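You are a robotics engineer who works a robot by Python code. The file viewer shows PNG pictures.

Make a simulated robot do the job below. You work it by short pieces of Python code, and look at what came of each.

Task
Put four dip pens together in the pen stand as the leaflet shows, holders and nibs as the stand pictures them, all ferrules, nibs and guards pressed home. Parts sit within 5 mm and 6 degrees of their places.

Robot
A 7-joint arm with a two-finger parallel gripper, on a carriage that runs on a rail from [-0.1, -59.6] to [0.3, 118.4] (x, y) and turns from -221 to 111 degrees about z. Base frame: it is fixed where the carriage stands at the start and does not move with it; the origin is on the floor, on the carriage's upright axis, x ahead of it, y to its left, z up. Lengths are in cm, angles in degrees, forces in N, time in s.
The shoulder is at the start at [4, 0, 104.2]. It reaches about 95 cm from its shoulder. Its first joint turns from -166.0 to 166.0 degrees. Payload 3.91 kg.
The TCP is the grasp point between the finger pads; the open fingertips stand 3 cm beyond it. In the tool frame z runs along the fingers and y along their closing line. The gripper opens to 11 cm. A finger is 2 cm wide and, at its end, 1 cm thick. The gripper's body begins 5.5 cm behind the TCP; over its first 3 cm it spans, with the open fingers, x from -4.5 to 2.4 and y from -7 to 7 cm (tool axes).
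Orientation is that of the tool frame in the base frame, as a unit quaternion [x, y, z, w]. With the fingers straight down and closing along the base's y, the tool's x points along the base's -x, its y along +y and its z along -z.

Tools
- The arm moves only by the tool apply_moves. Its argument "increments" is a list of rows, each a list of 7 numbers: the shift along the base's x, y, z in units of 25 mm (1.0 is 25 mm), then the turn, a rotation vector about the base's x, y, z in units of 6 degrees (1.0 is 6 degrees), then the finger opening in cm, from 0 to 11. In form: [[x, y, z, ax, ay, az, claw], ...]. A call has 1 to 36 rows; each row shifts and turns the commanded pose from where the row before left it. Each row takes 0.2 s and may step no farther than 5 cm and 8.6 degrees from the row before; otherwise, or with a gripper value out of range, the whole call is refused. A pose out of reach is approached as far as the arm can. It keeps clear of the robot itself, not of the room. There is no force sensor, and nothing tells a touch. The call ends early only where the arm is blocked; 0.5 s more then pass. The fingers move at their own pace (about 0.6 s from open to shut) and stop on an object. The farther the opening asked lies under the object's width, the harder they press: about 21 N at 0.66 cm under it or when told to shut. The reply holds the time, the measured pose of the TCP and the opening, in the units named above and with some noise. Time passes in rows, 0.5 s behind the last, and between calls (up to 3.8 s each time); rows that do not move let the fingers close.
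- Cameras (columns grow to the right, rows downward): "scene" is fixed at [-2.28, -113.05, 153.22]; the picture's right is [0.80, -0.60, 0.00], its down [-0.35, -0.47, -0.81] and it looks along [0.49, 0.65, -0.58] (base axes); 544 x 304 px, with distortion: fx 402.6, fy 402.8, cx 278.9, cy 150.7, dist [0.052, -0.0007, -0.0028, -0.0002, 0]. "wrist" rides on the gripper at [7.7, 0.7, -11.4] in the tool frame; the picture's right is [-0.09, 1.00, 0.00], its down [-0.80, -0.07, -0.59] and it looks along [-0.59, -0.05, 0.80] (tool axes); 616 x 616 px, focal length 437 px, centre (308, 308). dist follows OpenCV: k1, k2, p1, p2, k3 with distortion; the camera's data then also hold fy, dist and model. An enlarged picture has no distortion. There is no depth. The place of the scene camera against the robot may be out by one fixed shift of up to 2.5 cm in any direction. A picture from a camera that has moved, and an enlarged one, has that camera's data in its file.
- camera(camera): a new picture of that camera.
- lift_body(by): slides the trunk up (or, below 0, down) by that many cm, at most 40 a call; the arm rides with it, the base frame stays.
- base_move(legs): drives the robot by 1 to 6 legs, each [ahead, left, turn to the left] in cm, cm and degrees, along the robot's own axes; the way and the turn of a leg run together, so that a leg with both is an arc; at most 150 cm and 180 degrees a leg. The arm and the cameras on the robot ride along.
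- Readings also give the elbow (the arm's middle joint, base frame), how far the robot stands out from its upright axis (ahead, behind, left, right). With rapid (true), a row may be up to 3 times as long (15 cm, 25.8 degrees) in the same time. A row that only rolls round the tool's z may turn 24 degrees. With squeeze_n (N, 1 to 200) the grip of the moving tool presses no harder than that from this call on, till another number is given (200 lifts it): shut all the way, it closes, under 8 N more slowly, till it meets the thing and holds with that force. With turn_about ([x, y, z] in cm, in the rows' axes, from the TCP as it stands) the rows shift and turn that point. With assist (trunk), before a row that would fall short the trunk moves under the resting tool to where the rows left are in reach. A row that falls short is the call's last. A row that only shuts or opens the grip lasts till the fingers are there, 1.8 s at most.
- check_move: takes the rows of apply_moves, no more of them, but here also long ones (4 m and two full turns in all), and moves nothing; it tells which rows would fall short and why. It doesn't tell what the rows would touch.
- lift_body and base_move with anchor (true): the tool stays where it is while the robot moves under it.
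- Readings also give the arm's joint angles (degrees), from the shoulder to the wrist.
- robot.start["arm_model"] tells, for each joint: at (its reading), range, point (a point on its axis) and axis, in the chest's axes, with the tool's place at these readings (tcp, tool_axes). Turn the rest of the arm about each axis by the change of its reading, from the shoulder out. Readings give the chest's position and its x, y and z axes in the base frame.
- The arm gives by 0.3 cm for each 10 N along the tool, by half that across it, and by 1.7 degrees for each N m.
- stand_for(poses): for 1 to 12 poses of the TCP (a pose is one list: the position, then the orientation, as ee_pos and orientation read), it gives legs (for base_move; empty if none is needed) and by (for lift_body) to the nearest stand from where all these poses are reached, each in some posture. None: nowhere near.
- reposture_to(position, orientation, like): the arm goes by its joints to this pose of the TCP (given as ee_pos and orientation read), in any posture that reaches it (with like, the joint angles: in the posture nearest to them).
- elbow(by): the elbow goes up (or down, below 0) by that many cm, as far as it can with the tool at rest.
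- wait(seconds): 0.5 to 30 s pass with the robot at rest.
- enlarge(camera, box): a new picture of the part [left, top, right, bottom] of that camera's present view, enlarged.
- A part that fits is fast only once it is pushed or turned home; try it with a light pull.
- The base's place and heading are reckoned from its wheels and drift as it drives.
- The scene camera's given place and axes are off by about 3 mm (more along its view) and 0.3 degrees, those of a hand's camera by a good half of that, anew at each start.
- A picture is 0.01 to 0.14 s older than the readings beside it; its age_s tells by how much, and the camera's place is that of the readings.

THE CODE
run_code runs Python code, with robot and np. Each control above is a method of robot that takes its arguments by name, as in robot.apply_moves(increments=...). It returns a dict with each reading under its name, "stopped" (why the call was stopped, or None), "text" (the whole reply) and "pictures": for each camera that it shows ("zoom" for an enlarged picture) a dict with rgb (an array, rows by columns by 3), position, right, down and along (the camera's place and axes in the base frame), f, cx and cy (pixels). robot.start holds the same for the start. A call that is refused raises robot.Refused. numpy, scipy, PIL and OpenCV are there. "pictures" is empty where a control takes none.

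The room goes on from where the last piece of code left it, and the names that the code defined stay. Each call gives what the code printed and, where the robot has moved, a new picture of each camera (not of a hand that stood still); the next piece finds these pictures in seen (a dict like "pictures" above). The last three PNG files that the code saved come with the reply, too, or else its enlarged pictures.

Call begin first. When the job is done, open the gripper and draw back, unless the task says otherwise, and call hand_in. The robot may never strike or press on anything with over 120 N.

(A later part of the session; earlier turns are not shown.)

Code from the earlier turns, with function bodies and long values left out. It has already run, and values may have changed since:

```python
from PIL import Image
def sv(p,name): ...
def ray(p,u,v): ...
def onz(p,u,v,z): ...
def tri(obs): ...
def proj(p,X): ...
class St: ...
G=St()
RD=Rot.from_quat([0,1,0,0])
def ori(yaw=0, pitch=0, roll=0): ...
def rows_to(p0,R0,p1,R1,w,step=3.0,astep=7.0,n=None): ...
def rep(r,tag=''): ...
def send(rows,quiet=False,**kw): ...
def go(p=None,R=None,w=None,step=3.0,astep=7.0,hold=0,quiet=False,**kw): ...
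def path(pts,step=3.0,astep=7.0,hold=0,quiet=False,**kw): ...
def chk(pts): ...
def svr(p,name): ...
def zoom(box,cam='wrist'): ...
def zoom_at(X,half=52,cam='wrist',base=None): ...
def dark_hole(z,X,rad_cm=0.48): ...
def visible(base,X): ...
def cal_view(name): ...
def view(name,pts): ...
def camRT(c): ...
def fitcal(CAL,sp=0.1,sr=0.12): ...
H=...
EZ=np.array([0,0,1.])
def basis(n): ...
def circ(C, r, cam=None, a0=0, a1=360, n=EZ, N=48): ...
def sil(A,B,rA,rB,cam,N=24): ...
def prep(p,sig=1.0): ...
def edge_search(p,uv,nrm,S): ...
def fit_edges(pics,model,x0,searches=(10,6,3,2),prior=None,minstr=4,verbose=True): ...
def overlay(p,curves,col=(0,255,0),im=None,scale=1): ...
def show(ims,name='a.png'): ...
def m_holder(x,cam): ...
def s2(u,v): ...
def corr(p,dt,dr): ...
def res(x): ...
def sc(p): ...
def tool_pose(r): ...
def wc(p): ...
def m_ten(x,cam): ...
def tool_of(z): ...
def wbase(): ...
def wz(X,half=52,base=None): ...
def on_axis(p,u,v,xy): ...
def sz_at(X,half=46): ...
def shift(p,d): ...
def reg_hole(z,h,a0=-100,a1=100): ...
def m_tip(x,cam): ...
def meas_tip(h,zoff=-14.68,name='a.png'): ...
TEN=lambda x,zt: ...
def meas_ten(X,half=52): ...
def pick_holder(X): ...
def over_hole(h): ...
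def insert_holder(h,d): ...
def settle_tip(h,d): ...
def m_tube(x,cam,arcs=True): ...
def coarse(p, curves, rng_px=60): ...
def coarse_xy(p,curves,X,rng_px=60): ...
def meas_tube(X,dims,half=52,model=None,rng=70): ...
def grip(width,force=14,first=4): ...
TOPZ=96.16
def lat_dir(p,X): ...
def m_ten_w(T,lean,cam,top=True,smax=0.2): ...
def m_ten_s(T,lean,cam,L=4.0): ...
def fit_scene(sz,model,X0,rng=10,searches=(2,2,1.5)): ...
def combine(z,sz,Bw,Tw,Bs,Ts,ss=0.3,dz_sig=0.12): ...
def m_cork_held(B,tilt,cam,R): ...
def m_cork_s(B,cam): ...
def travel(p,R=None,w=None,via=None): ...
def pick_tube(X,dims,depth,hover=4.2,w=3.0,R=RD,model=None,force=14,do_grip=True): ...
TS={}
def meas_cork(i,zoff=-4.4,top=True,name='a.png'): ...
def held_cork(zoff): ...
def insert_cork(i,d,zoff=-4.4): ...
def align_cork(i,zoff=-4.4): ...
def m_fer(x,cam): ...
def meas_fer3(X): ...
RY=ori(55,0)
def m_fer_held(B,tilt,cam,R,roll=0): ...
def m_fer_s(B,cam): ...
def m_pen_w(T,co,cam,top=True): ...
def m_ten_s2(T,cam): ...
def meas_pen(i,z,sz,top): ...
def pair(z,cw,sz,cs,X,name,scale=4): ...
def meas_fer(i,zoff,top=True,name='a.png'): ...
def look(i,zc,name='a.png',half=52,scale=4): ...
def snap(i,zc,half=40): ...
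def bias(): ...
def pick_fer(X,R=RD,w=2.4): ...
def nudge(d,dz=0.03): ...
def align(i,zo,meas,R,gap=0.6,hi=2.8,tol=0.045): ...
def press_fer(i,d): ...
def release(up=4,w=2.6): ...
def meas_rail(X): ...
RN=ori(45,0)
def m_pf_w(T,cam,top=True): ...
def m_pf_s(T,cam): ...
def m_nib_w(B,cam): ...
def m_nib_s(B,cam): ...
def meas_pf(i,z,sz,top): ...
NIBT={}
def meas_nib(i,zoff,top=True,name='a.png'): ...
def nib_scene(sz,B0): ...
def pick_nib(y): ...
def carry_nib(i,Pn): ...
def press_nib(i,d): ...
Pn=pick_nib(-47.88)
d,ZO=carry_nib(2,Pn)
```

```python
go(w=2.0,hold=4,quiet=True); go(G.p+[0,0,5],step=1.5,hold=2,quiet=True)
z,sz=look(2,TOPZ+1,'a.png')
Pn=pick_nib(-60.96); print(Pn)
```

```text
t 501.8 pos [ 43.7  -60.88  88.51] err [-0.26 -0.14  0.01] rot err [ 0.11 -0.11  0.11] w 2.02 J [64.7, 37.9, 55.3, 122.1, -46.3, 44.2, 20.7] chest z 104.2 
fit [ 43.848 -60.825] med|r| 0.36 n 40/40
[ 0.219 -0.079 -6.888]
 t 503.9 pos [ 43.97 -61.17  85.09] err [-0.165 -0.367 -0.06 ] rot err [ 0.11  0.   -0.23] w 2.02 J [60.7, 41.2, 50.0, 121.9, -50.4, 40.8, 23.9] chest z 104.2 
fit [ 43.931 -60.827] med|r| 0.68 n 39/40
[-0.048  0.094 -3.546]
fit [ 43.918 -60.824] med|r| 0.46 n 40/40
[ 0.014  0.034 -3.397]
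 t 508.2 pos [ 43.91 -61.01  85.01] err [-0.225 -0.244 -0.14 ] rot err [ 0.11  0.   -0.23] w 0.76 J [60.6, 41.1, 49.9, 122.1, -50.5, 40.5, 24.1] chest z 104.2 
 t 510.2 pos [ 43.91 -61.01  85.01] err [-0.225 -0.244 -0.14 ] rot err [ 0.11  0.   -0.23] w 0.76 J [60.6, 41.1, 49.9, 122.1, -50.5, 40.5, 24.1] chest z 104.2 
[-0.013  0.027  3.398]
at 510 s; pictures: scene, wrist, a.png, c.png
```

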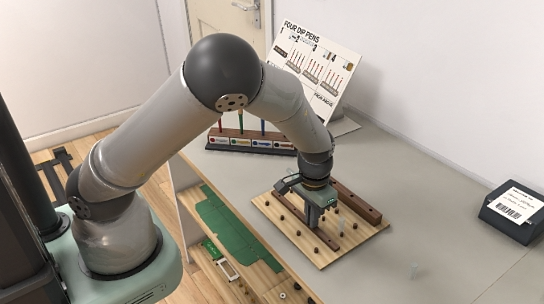

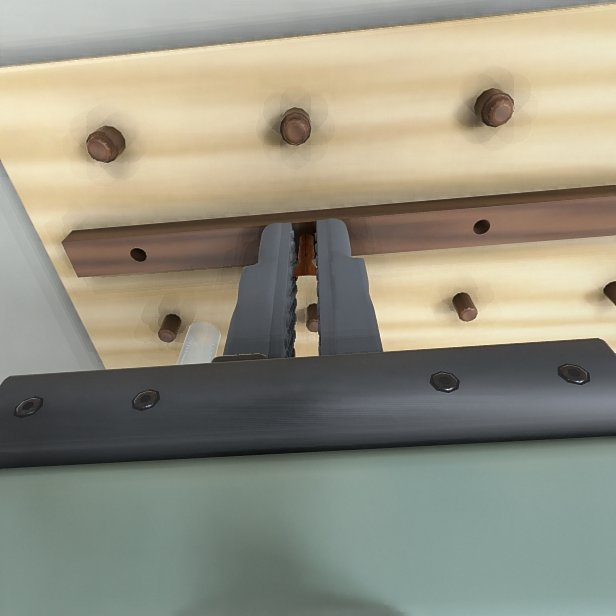

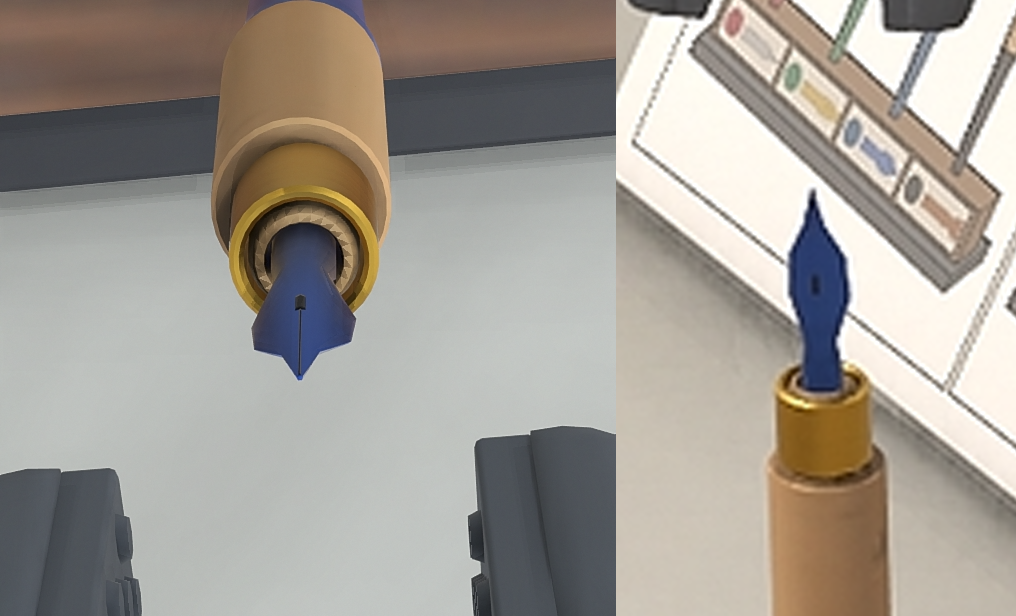

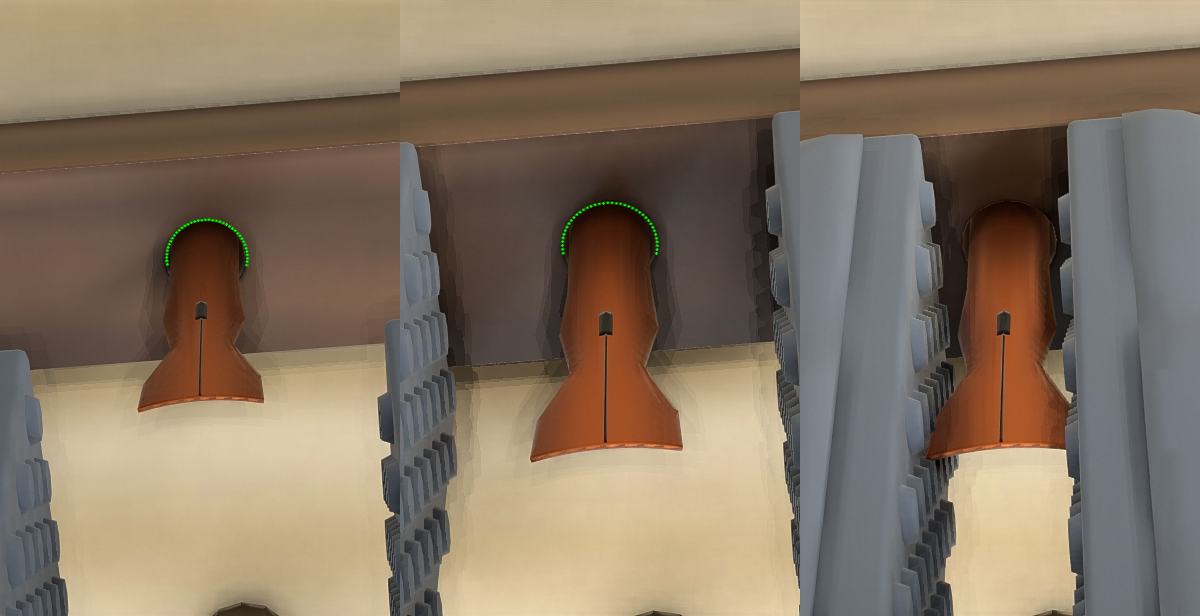

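```python
go(G.p+[0,0,2.5],step=0.4,hold=2)
z1=wz(G.p+[0,0,-3.2]); show(z1,'c.png')
NIBT['x']=Pn[0]; ZO=-4.5
d=align(3,ZO,meas_nib,RN,gap=0.75,hi=2.6,tol=0.05)
```

```text
t 512.1 pos [ 43.79 -60.99  87.64] err [-0.345 -0.224 -0.01 ] rot err [ 0.11  0.   -0.23] w 0.76 J [63.7, 39.0, 54.0, 121.9, -47.6, 43.5, 21.9] chest z 104.39 
 t 516.6 pos [ 59.83 -29.41 103.12] err [-0.162 -0.248 -0.14 ] rot err [ 0.04 -0.11  0.18] w 0.76 J [19.9, 49.0, 65.5, 80.1, -44.6, 78.7, 1.1] chest z 104.25 
held in tool [-0.028  0.041  4.5  ]
wrist d [0.031 0.174 2.496] | scene lat -0.079 dz 2.666 | joint d [-0.024  0.12   2.676] T [ 59.795 -29.522  96.121] chi 2.9
held in tool [-0.028  0.041  4.5  ]
wrist d [-0.001  0.116  0.586] | scene lat -0.074 dz 0.716 | joint d [-0.047  0.075  0.72 ] T [ 59.796 -29.519  96.12 ] chi 2.1
held in tool [-0.028  0.041  4.5  ]
wrist d [0.011 0.116 0.598] | scene lat -0.067 dz 0.748 | joint d [-0.043  0.067  0.756] T [ 59.8   -29.513  96.117] chi 2.4
held in tool [-0.028  0.041  4.5  ]
wrist d [0.095 0.09  0.616] | scene lat 0.016 dz 0.796 | joint d [0.03  0.03  0.807] T [ 59.813 -29.498  96.11 ] chi 3.5
at 519 s; pictures: scene, wrist, c.png, a.png, b.png
```

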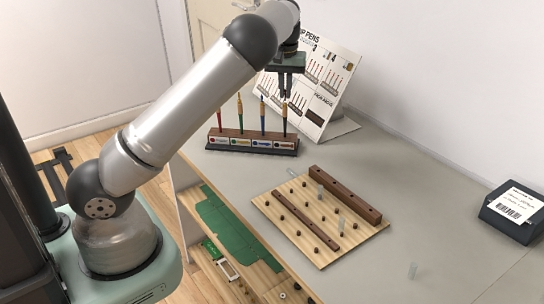

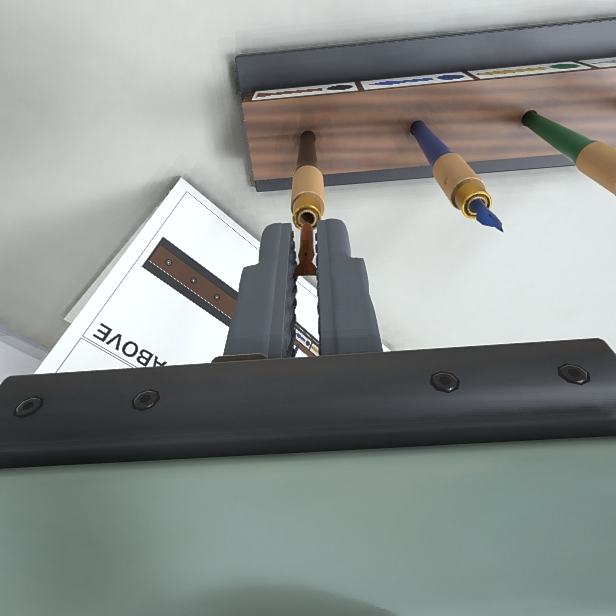

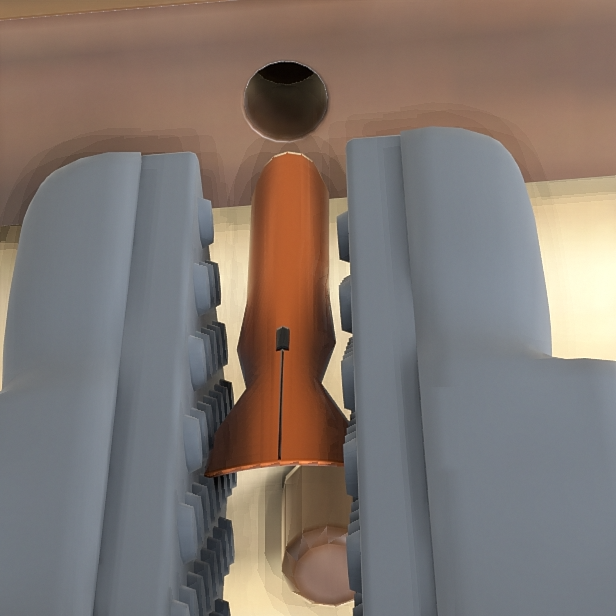

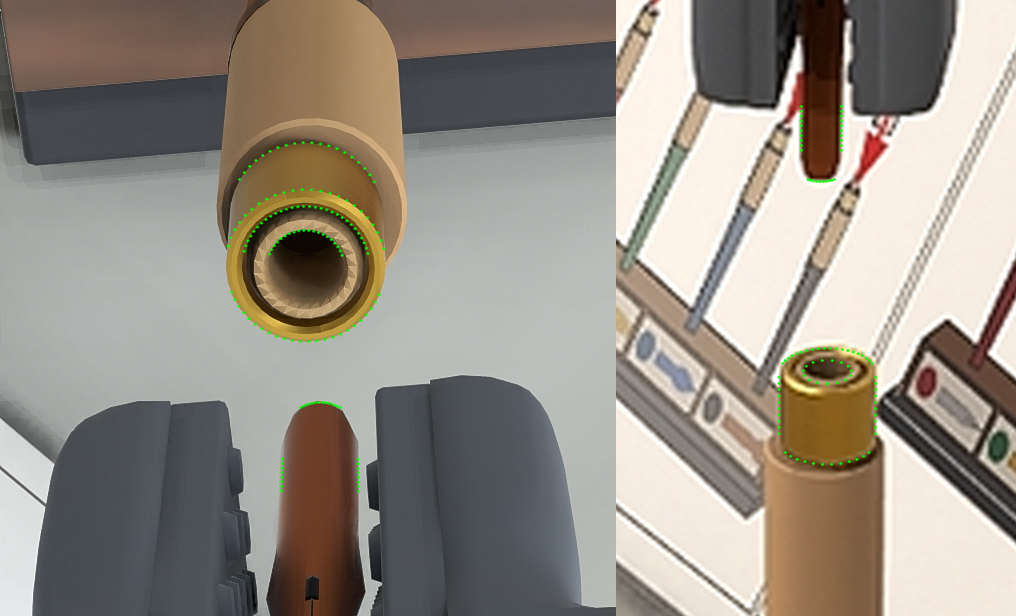

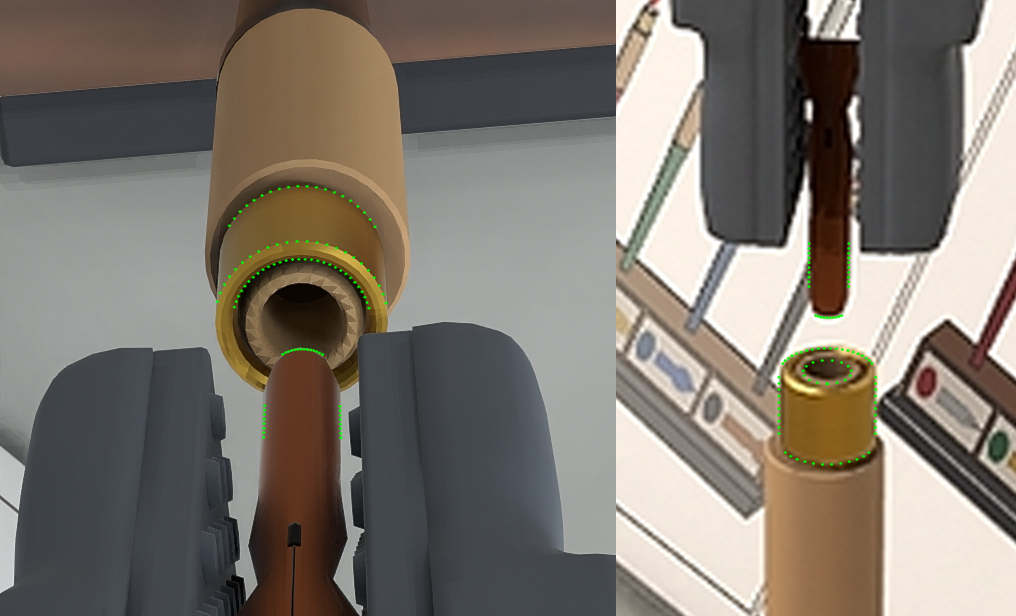

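```python
TS[3]=TS[3]+[0,0,0.04]
go(G.p+[-0.025,-0.025,-0.15],hold=2,quiet=True)
d=meas_nib(3,ZO,top=False,name='b.png')
for k in range(3):
    if np.linalg.norm(d[:2])<0.05: break
    nudge(d,0.0); d=meas_nib(3,ZO,top=False,name='b.png')
assert np.linalg.norm(d[:2])<0.08
press_nib(3,d)
```

```text
held in tool [-0.028  0.041  4.5  ]
wrist d [0.076 0.076 0.545] | scene lat 0.012 dz 0.655 | joint d [0.035 0.038 0.664] T [ 59.814 -29.494  96.136] chi 1.1
held in tool [-0.028  0.041  4.5  ]
wrist d [0.08  0.079 0.546] | scene lat 0.017 dz 0.656 | joint d [0.04  0.041 0.664] T [ 59.815 -29.495  96.137] chi 1.3
held in tool [-0.028  0.041  4.5  ]
wrist d [-0.02  -0.029  0.653] | scene lat 0.009 dz 0.683 | joint d [-0.027 -0.039  0.68 ] T [ 59.787 -29.528  96.153] chi 0.3
 t 523.7 pos [ 59.8  -29.67  99.89] err [-0.194 -0.297 -0.054] rot err [ 0.04 -0.11  0.18] w 0.76 J [19.9, 50.4, 63.6, 82.7, -45.7, 75.0, 2.0] chest z 104.25 
 t 526.7 pos [ 59.84 -29.67  99.47] err [-0.154 -0.297  0.426] rot err [ 0.09 -0.21  0.18] w 0.71 J [19.8, 50.7, 63.2, 82.9, -45.9, 74.3, 2.1] chest z 104.25 
 t 528.6 pos [ 59.79 -29.7   99.91] err [-0.204 -0.327 -0.134] rot err [ 0.04 -0.11  0.18] w 0.71 J [19.8, 50.2, 63.4, 82.8, -45.4, 74.8, 1.8] chest z 104.25 
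 t 530.1 pos [ 59.89 -29.62  99.48] err [-0.104 -0.247  0.056] rot err [ 0.04 -0.11  0.18] w 0.71 J [19.7, 50.4, 63.0, 83.0, -45.6, 74.3, 1.9] chest z 104.25
at 530 s; pictures: scene, wrist, b.png, a.png
```

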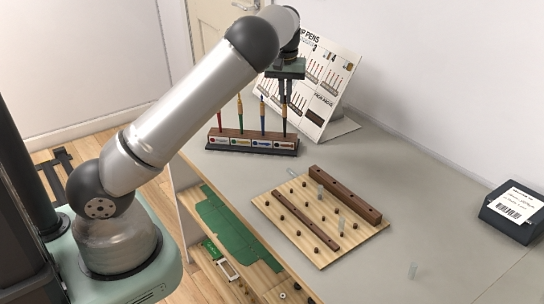

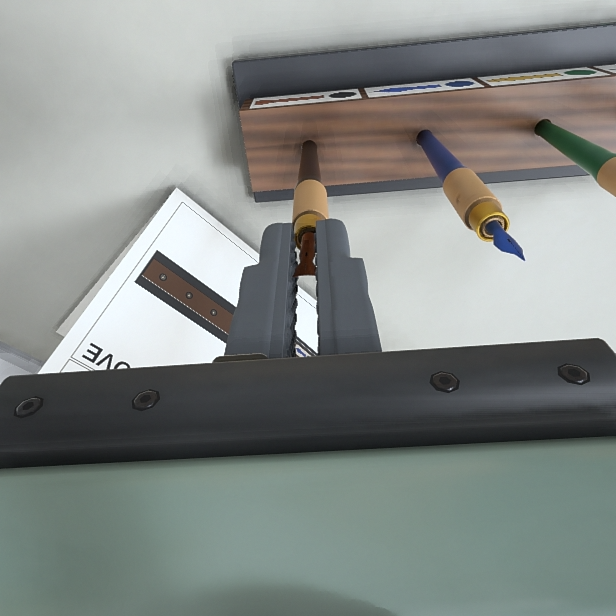

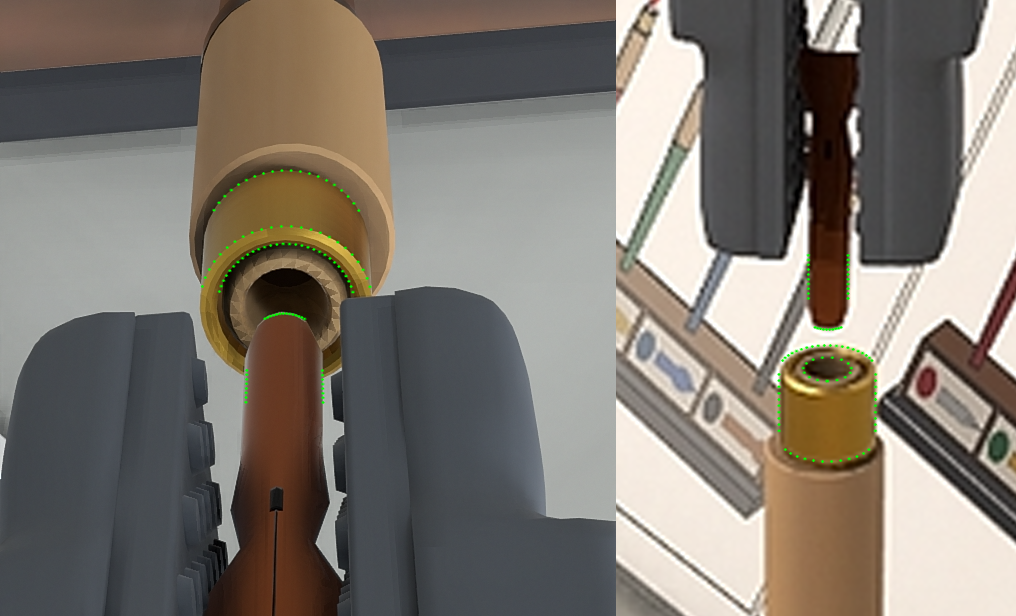

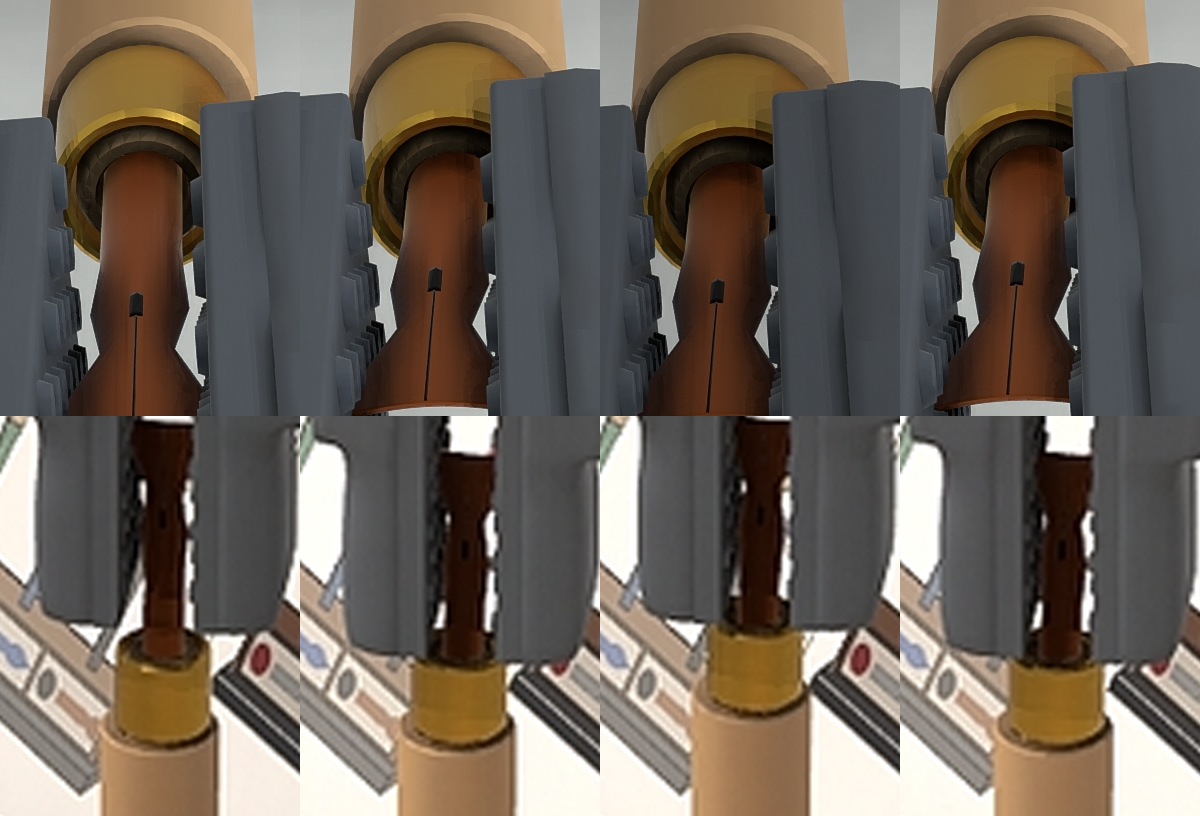

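```python
go(w=2.0,hold=4,quiet=True); go(G.p+[0,0,5],step=1.5,hold=3,quiet=True)
z,sz=look(3,TOPZ+1,'a.png')
sz=sz_at(H.mean(0)+[0,0,8],half=60); show(overlay(sz,[],scale=2),'b.png')
```

```text
at 533 s; pictures: scene, wrist, a.png, b.png
```

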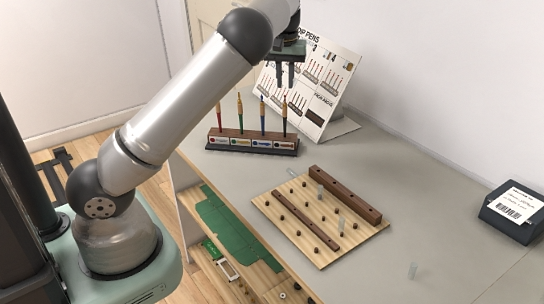

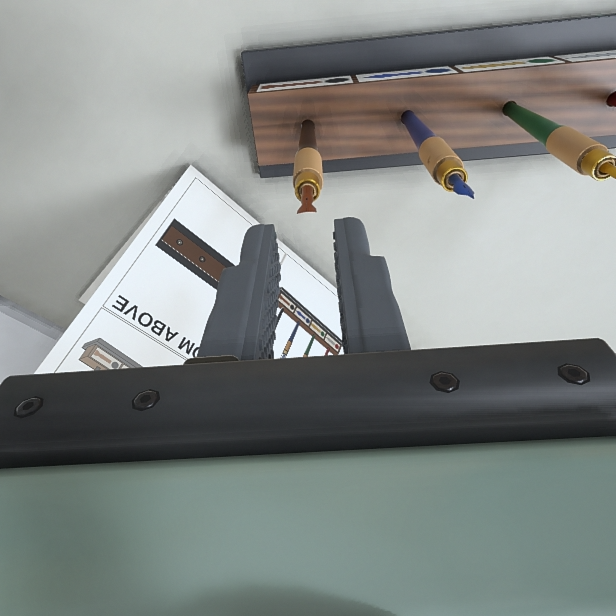

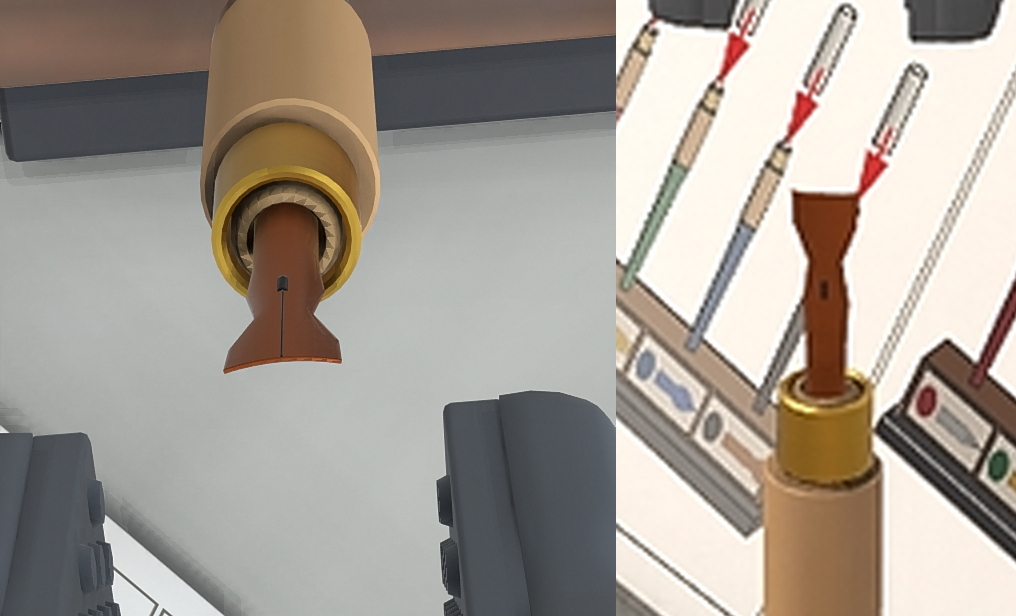

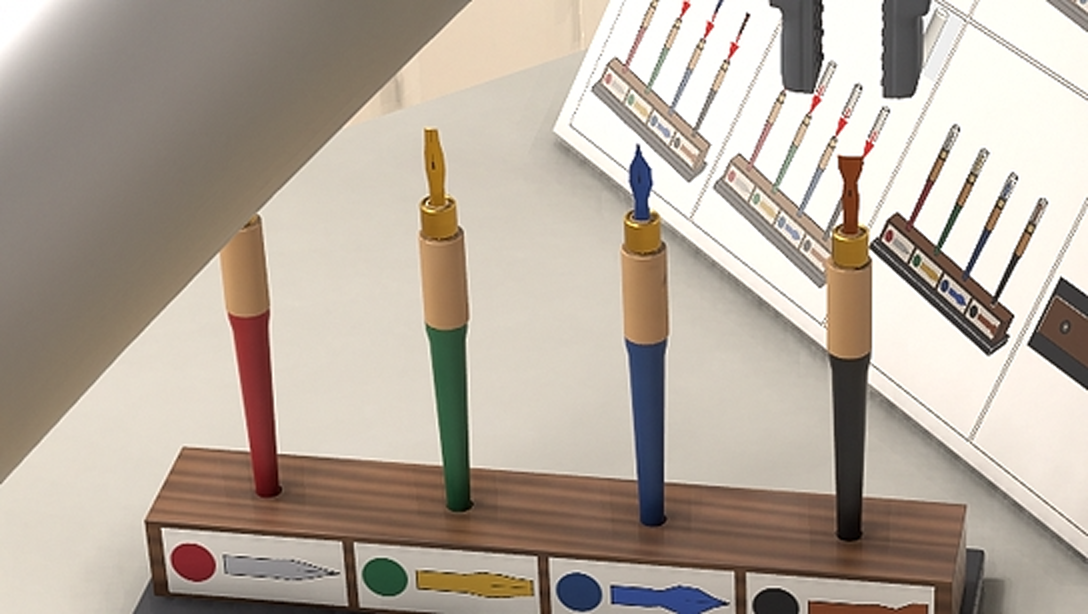

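```python
z=wz([H[3][0],H[3][1],TOPZ]); Tw,cw,_=meas_pf(3,z,None,False); tp,tR=tool_of(z); d=Tw-tp; print(d)
assert np.linalg.norm(d[:2])<0.4
go(G.p+[0.7*d[0],0.7*d[1],-4.6],step=1,hold=3)
z=wz([H[3][0],H[3][1],TOPZ]); Tw,cw,_=meas_pf(3,z,None,False); tp,tR=tool_of(z); print(tR.inv().apply(Tw-tp))
ims=[snap(3,TOPZ+0.3)]
go(w=1.2,hold=3,squeeze_n=8,quiet=True); go(w=0.3,hold=8)
ims.append(snap(3,TOPZ+0.3))
go(G.p+[0,0,0.6],step=0.15,hold=2); ims.append(snap(3,TOPZ+0.3))
go(G.p+[0,0,-0.62],step=0.15,hold=2); ims.append(snap(3,TOPZ+0.3))
show(ims)
```

```text
[ 0.007  0.043 -8.363]
 t 534.7 pos [ 59.6  -29.65  99.93] err [-0.399 -0.307  0.106] rot err [ 0.04 -0.11  0.18] w 2.01 J [20.1, 50.6, 64.2, 82.9, -46.2, 75.1, 2.4] chest z 104.22 
[ 0.004 -0.006  3.796]
 t 538.3 pos [ 59.6  -29.65  99.89] err [-0.399 -0.307  0.066] rot err [ 0.04 -0.11  0.18] w 0.72 J [20.1, 50.6, 64.1, 82.9, -46.2, 75.0, 2.4] chest z 104.22 
 t 539.6 pos [ 59.76 -29.59 100.51] err [-0.239 -0.247  0.086] rot err [ 0.04 -0.11  0.18] w 0.72 J [20.1, 50.3, 64.3, 82.4, -45.8, 75.6, 2.0] chest z 104.22 
 t 541.1 pos [ 59.83 -29.58  99.98] err [-0.169 -0.237  0.176] rot err [ 0.04 -0.11  0.18] w 0.72 J [20.0, 50.6, 63.9, 82.9, -46.0, 74.9, 2.3] chest z 104.23
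at 541 s; pictures: scene, wrist, a.png
```

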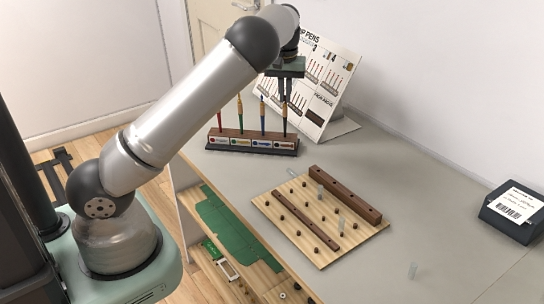

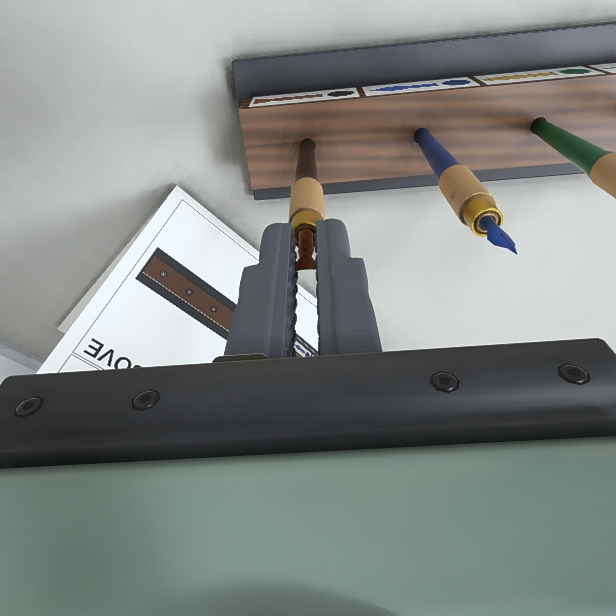

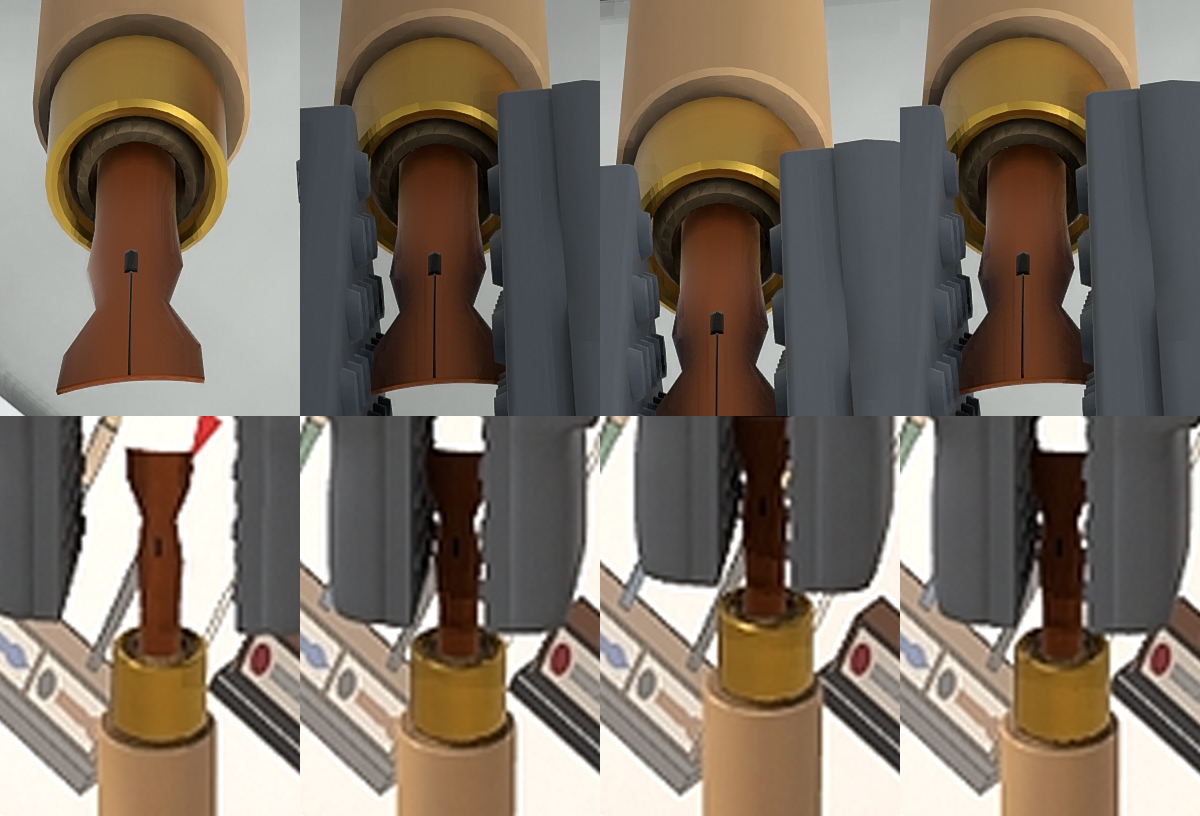

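```python
go(w=2.6,hold=4,quiet=True,squeeze_n=20); go(G.p+[0,0,5],step=1.5,quiet=True)
XG1=np.array([52.3,-54.42,85.2])
travel([XG1[0]+0.2,XG1[1]+0.25,91.5],RD,3.0)
zg=wz(XG1-[0,0,2.2],half=60); sz=sz_at(XG1-[0,0,2])
show([zg,overlay(sz,[],scale=2)])
```

```text
t 547.2 pos [ 52.46 -54.02  91.29] err [-0.04  0.15 -0.21] rot err [ 0.11  0.   -0.23] w 3.01 J [49.4, 41.5, 54.3, 107.8, -42.0, 53.5, 25.2] chest z 104.18
at 547 s; pictures: scene, wrist, a.png
```

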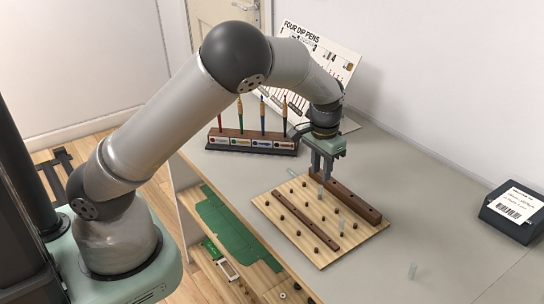

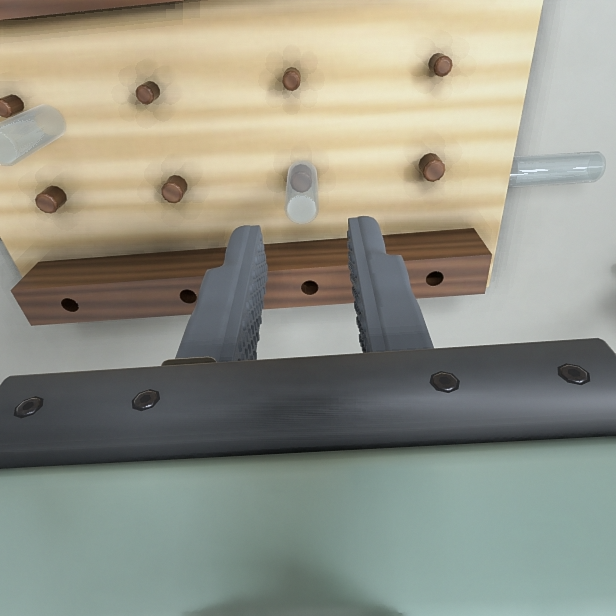

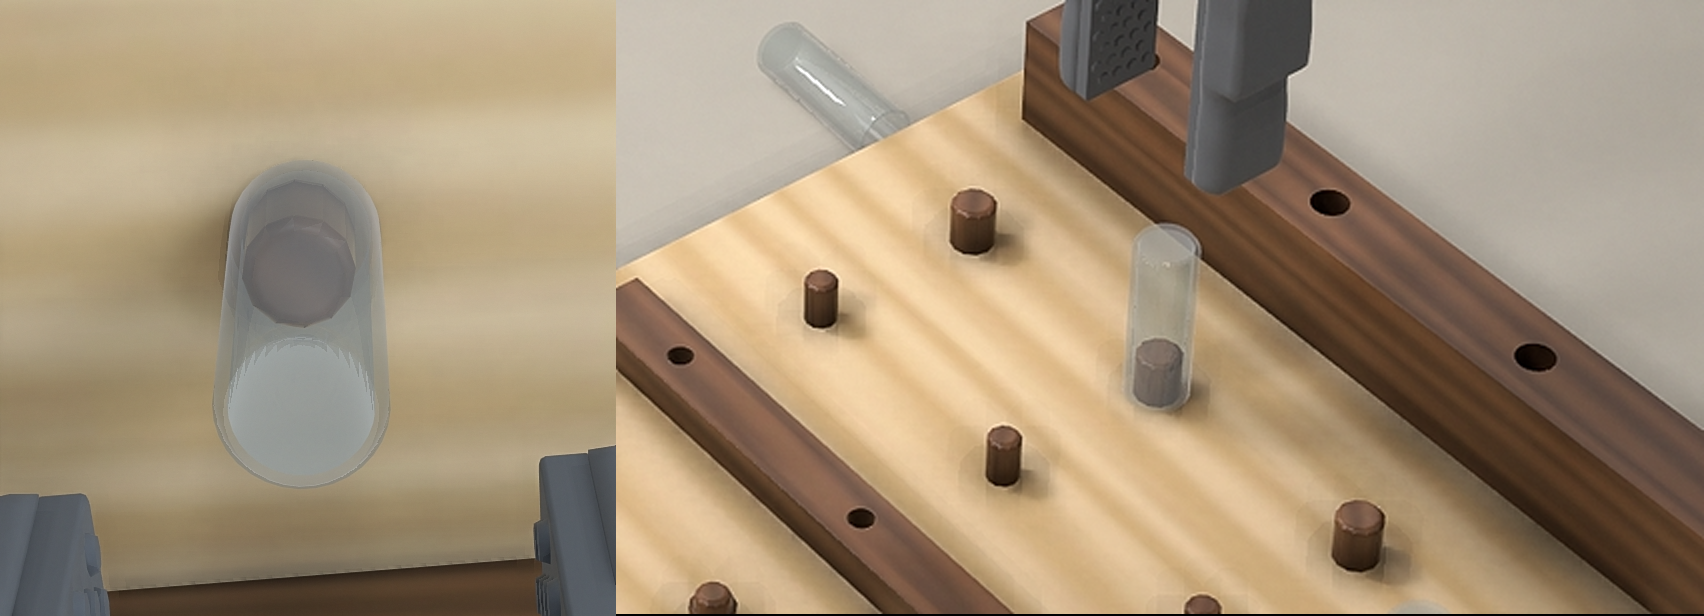

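```python
def m_guard(x,cam):
    T=np.array(x[:3]); ro,ri,L=x[3:6]; B=T-[0,0,L]
    return sil(B+0.2*EZ,T-0.2*EZ,ro,ro,cam,N=24)+[circ(T-0.04*EZ,ro-0.01,cam,110,250,N=24),circ(B+0.02*EZ,ro,cam,-70,70,N=20)]
print(on_axis(sz,*s2(550,245),XG1),on_axis(sz,*s2(542,388),XG1))
xs=fit_edges([sz],lambda x,c:m_guard([x[0],XG1[1],x[1],x[2],0,x[3]],c),[XG1[0],85.1,0.72,4.45],searches=(4,3,2,2),minstr=1)
X1=coarse_xy(zg,m_guard([XG1[0],XG1[1],xs[1],0.72,0,xs[3]],zg),np.r_[XG1[:2],xs[1]])
x=fit_edges([zg],lambda x,c:m_guard([x[0],x[1],xs[1],x[2],0,x[3]],c),[X1[0],X1[1],0.72,xs[3]],searches=(8,5,3,2),minstr=1)
show([overlay(zg,m_guard([x[0],x[1],xs[1],x[2],0,x[3]],zg)),overlay(sz,m_guard([xs[0],XG1[1],xs[1],xs[2],0,xs[3]],sz),scale=2)[:,240:850]])
```

```text
(array([ 52.338, -54.457,  84.972]), np.float64(0.05344029994766555)) (array([ 52.37 , -54.489,  80.745]), np.float64(0.09818035631848164))
fit [52.354 85.003  0.723  4.195] med|r| 0.41 n 92/92
fit [ 52.371 -54.401   0.755   4.195] med|r| 0.25 n 92/92
at 547 s; pictures: a.png
```

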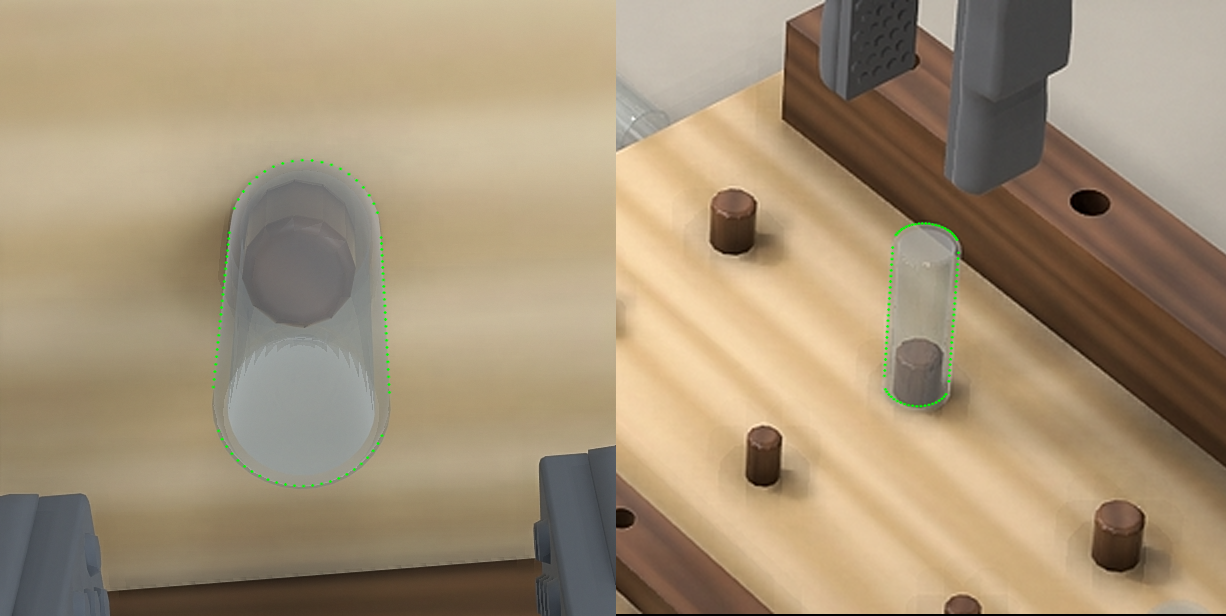

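```python
GUARD=(0.755,0.635,4.25)
def meas_guard_stand(X,half=60):
    z=wz(np.array(X)-[0,0,2.1],half=half)
    X1=coarse_xy(z,m_guard(np.r_[X,GUARD],z),np.array(X),70)
    x=fit_edges([z],lambda x,c:m_guard(np.r_[x,X[2],GUARD],c),X1[:2],searches=(6,4,2),minstr=1)
    tp,tR=tool_of(z); Xm=np.r_[x,X[2]]
    return Xm,tp,overlay(z,m_guard(np.r_[Xm,GUARD],z))
def pick_guard(X,R=RD,move=True):
    X=np.array(X,float); zg=X[2]-2.4+3.0
    if move: travel([X[0]+0.2,X[1]+0.25,zg+4.5],R,3.0)
    Xm,tp,im1=meas_guard_stand(X); d=Xm-tp; print('offset',d)
    show(im1,'c.png'); assert np.linalg.norm(d[:2])<0.7
    go(G.p+[0.9*d[0],0.9*d[1],-0.8],hold=1,quiet=True)
    go([G.p[0],G.p[1],zg],step=1,hold=3)
    for k in range(3):
        Xm,tp,im2=meas_guard_stand(Xm); d=Xm-tp; print('offset',d)
        show([im1,im2],'c.png'); assert np.linalg.norm(d[:2])<0.45
        dt=G.R.inv().apply(d)
        if abs(dt[1])<0.07 and abs(dt[0])<0.2: break
        nudge(-d,0)
    grip(1.5,12,first=3); assert 1.25<G.last['gripper_width']<1.6
    go(G.p+[0,0,3],step=0.6,quiet=True)
    return d[2]-GUARD[2]
ZO=pick_guard([52.35,-54.42,84.95],move=False); print(ZO)
SAFE=110.0
travel([H[0][0]+0.15,H[0][1]+0.25,TOPZ-ZO+4.0],RY)
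z,sz=look(0,TOPZ+2.5,half=70)
```

```text
fit [ 52.4   -54.405] med|r| 0.32 n 92/92
offset [ 0.029 -0.191 -6.549]
 t 549.7 pos [ 52.33 -54.62  85.41] err [-0.196 -0.278 -0.14 ] rot err [ 0.11  0.   -0.23] w 3.01 J [46.1, 46.8, 48.8, 108.9, -47.8, 47.6, 28.8] chest z 104.21 
fit [ 52.501 -54.312] med|r| 0.75 n 92/92
offset [ 0.033  0.14  -0.566]
fit [ 52.469 -54.279] med|r| 0.23 n 92/92
offset [ 0.013  0.005 -0.484]
 t 553.3 pos [ 52.36 -54.37  85.49] err [-0.185 -0.11  -0.06 ] rot err [ 0.11  0.   -0.23] w 1.43 J [45.9, 46.7, 48.8, 109.0, -47.8, 47.5, 29.0] chest z 104.21 
-4.733607465642663
 t 559.6 pos [ 45.35 -15.04 104.88] err [-0.118 -0.252 -0.014] rot err [ 0.26  0.   -0.08] w 1.42 J [8.9, 40.7, 70.1, 93.6, -39.4, 74.3, 13.1] chest z 104.22
at 560 s; pictures: scene, wrist, c.png, a.png
```

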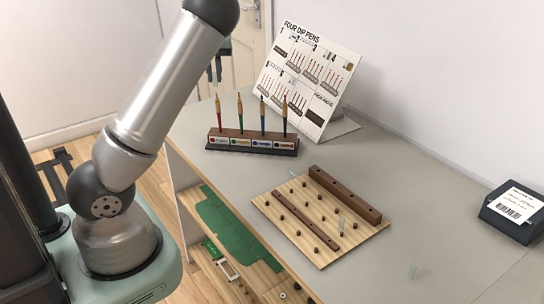

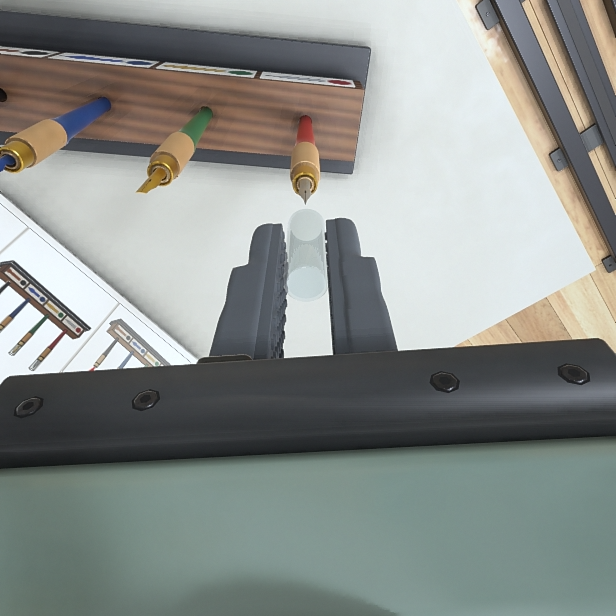

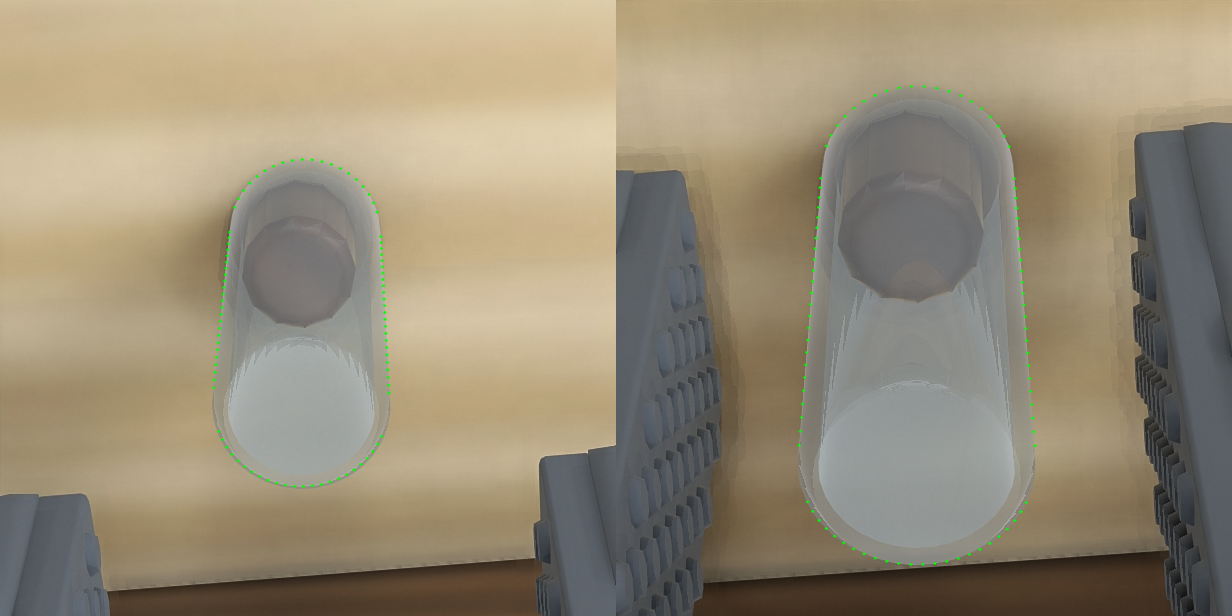

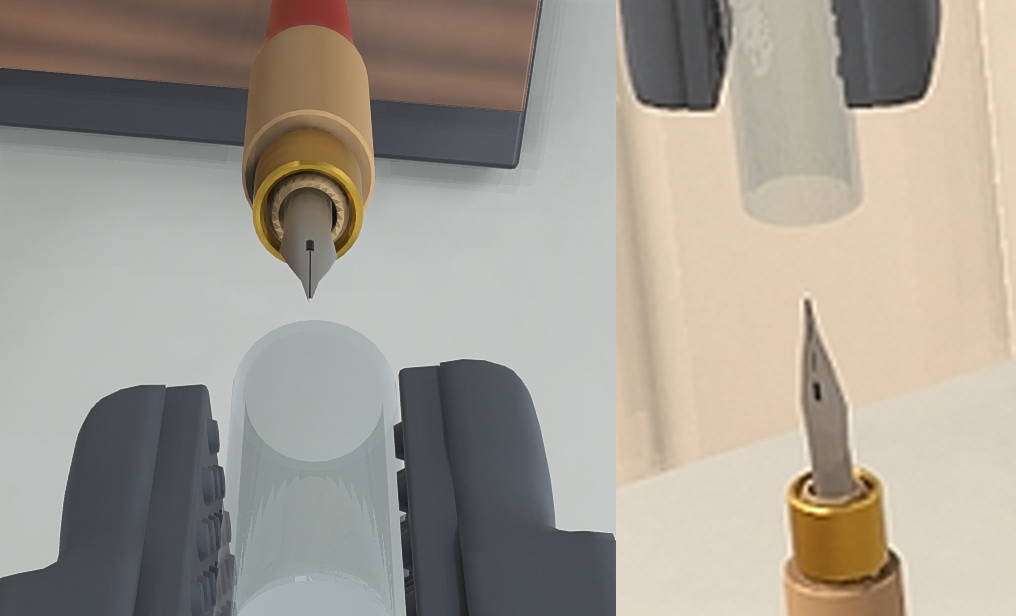

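```python
GT={}
def m_guard_held(B,tilt,cam,R,roll=0):
    n=R.apply([np.sin(tilt),np.sin(roll),-np.cos(tilt)]); n/=np.linalg.norm(n); ro,ri,L=GUARD; T=B+L*n
    return [circ(B+0.02*n,ro,cam,-75,75,n=n,N=30),circ(B+0.01*n,ri+0.01,cam,115,245,n=n,N=24),circ(T-0.04*n,ro-0.01,cam,125,235,n=n,N=20)]
def m_guard_s(B,cam):
    return sil(B+0.1*EZ,B+1.2*EZ,0.745,0.745,cam,N=14)+[circ(B+0.01*EZ,0.745,cam,-75,75,N=24)]
def m_pf_s2(T,cam):
    return sil(T-0.9*EZ,T-0.1*EZ,0.6,0.6,cam,N=10)+[circ(T-0.02*EZ,0.59,cam,100,140,N=8),circ(T-0.02*EZ,0.59,cam,220,260,N=8),circ(T-1.0*EZ,0.6,cam,-60,60,N=12)]
def m_pf_w2(T,cam,co=None):
    cs=[circ(T-0.025*EZ,0.478,cam,-75,75,N=30),circ(T-0.04*EZ,0.6,cam,-75,75,N=24),circ(T-1.0*EZ,0.6,cam,-60,60,N=20)]
    return cs
def meas_guard(i,zoff,top=True,name='a.png',usescene=True):
    T0=np.array([H[i][0],H[i][1],TOPZ])
    b=wbase(); tp,tR=tool_of(b)
    z=wz(T0+[0,0,2.0 if top else 0.2],half=52,base=b); sz=sz_at(T0+[0,0,1.5])
    if top:
        zh=wz(tp+tR.apply([0,0,-zoff-2.1]),half=60,base=b)
        B0=tp+tR.apply([GT.get('x',0),0.01,-zoff]); B0=coarse_xy(zh,m_guard_held(B0,0,zh,tR),B0,40)
        xb=fit_edges([zh],lambda x,c:m_guard_held(x[:3],x[3],c,tR,x[4]),np.r_[B0,0,0],searches=(8,5,3,2),minstr=1,prior=lambda x:[(x[2]-B0[2])/0.01,x[3]/0.02,x[4]/0.02],verbose=False)
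        GT['B']=tR.inv().apply(xb[:3]-tp); GT['a']=xb[3:]
        GT['im']=overlay(zh,m_guard_held(xb[:3],xb[3],zh,tR,xb[4]))
        TS[i]=fit_scene(sz,m_pf_s2,T0,rng=6)+[0,0,0.03]
    Bw=tp+tR.apply(GT['B']); Ts=TS[i]
    T1=coarse_xy(z,m_pf_w2(T0,z),T0,50)
    xt=fit_edges([z],lambda x,c:m_pf_w2(np.r_[x,TOPZ],c),T1[:2],searches=(4,3,2),verbose=False); Tw=np.r_[xt,TOPZ]
    Bs=fit_scene(sz,m_guard_s,Ts+Bw-Tw+([0,0,0] if top else [0,0,GT['dz']]),rng=4 if top else 2)
    print('held in tool',GT['B'],'tilt',np.degrees(GT['a']))
    d=combine(z,sz,Bw,Tw,Bs,Ts)
    if top: GT['dz']=0.5*(d[2]-(Bw-Tw)[2])
    pair(z,m_pf_w2(Tw,z)+m_guard_held(Bw,GT['a'][0],z,tR,GT['a'][1]),sz,m_pf_s2(Ts,sz)+m_guard_s(Bs,sz),T0+[0,0,1.2 if top else 0],name)
    if top: show([np.array(Image.open(name)),GT['im']],name)
    return d
d=meas_guard(0,ZO)
```

```text
held in tool [-0.029  0.014  4.726] tilt [0.363 0.072]
wrist d [0.073 0.221 3.973] | scene lat -0.001 dz 3.965 | joint d [0.092 0.229 3.939] T [ 45.271 -15.052  96.156] chi 1.5
at 560 s; pictures: a.png
```

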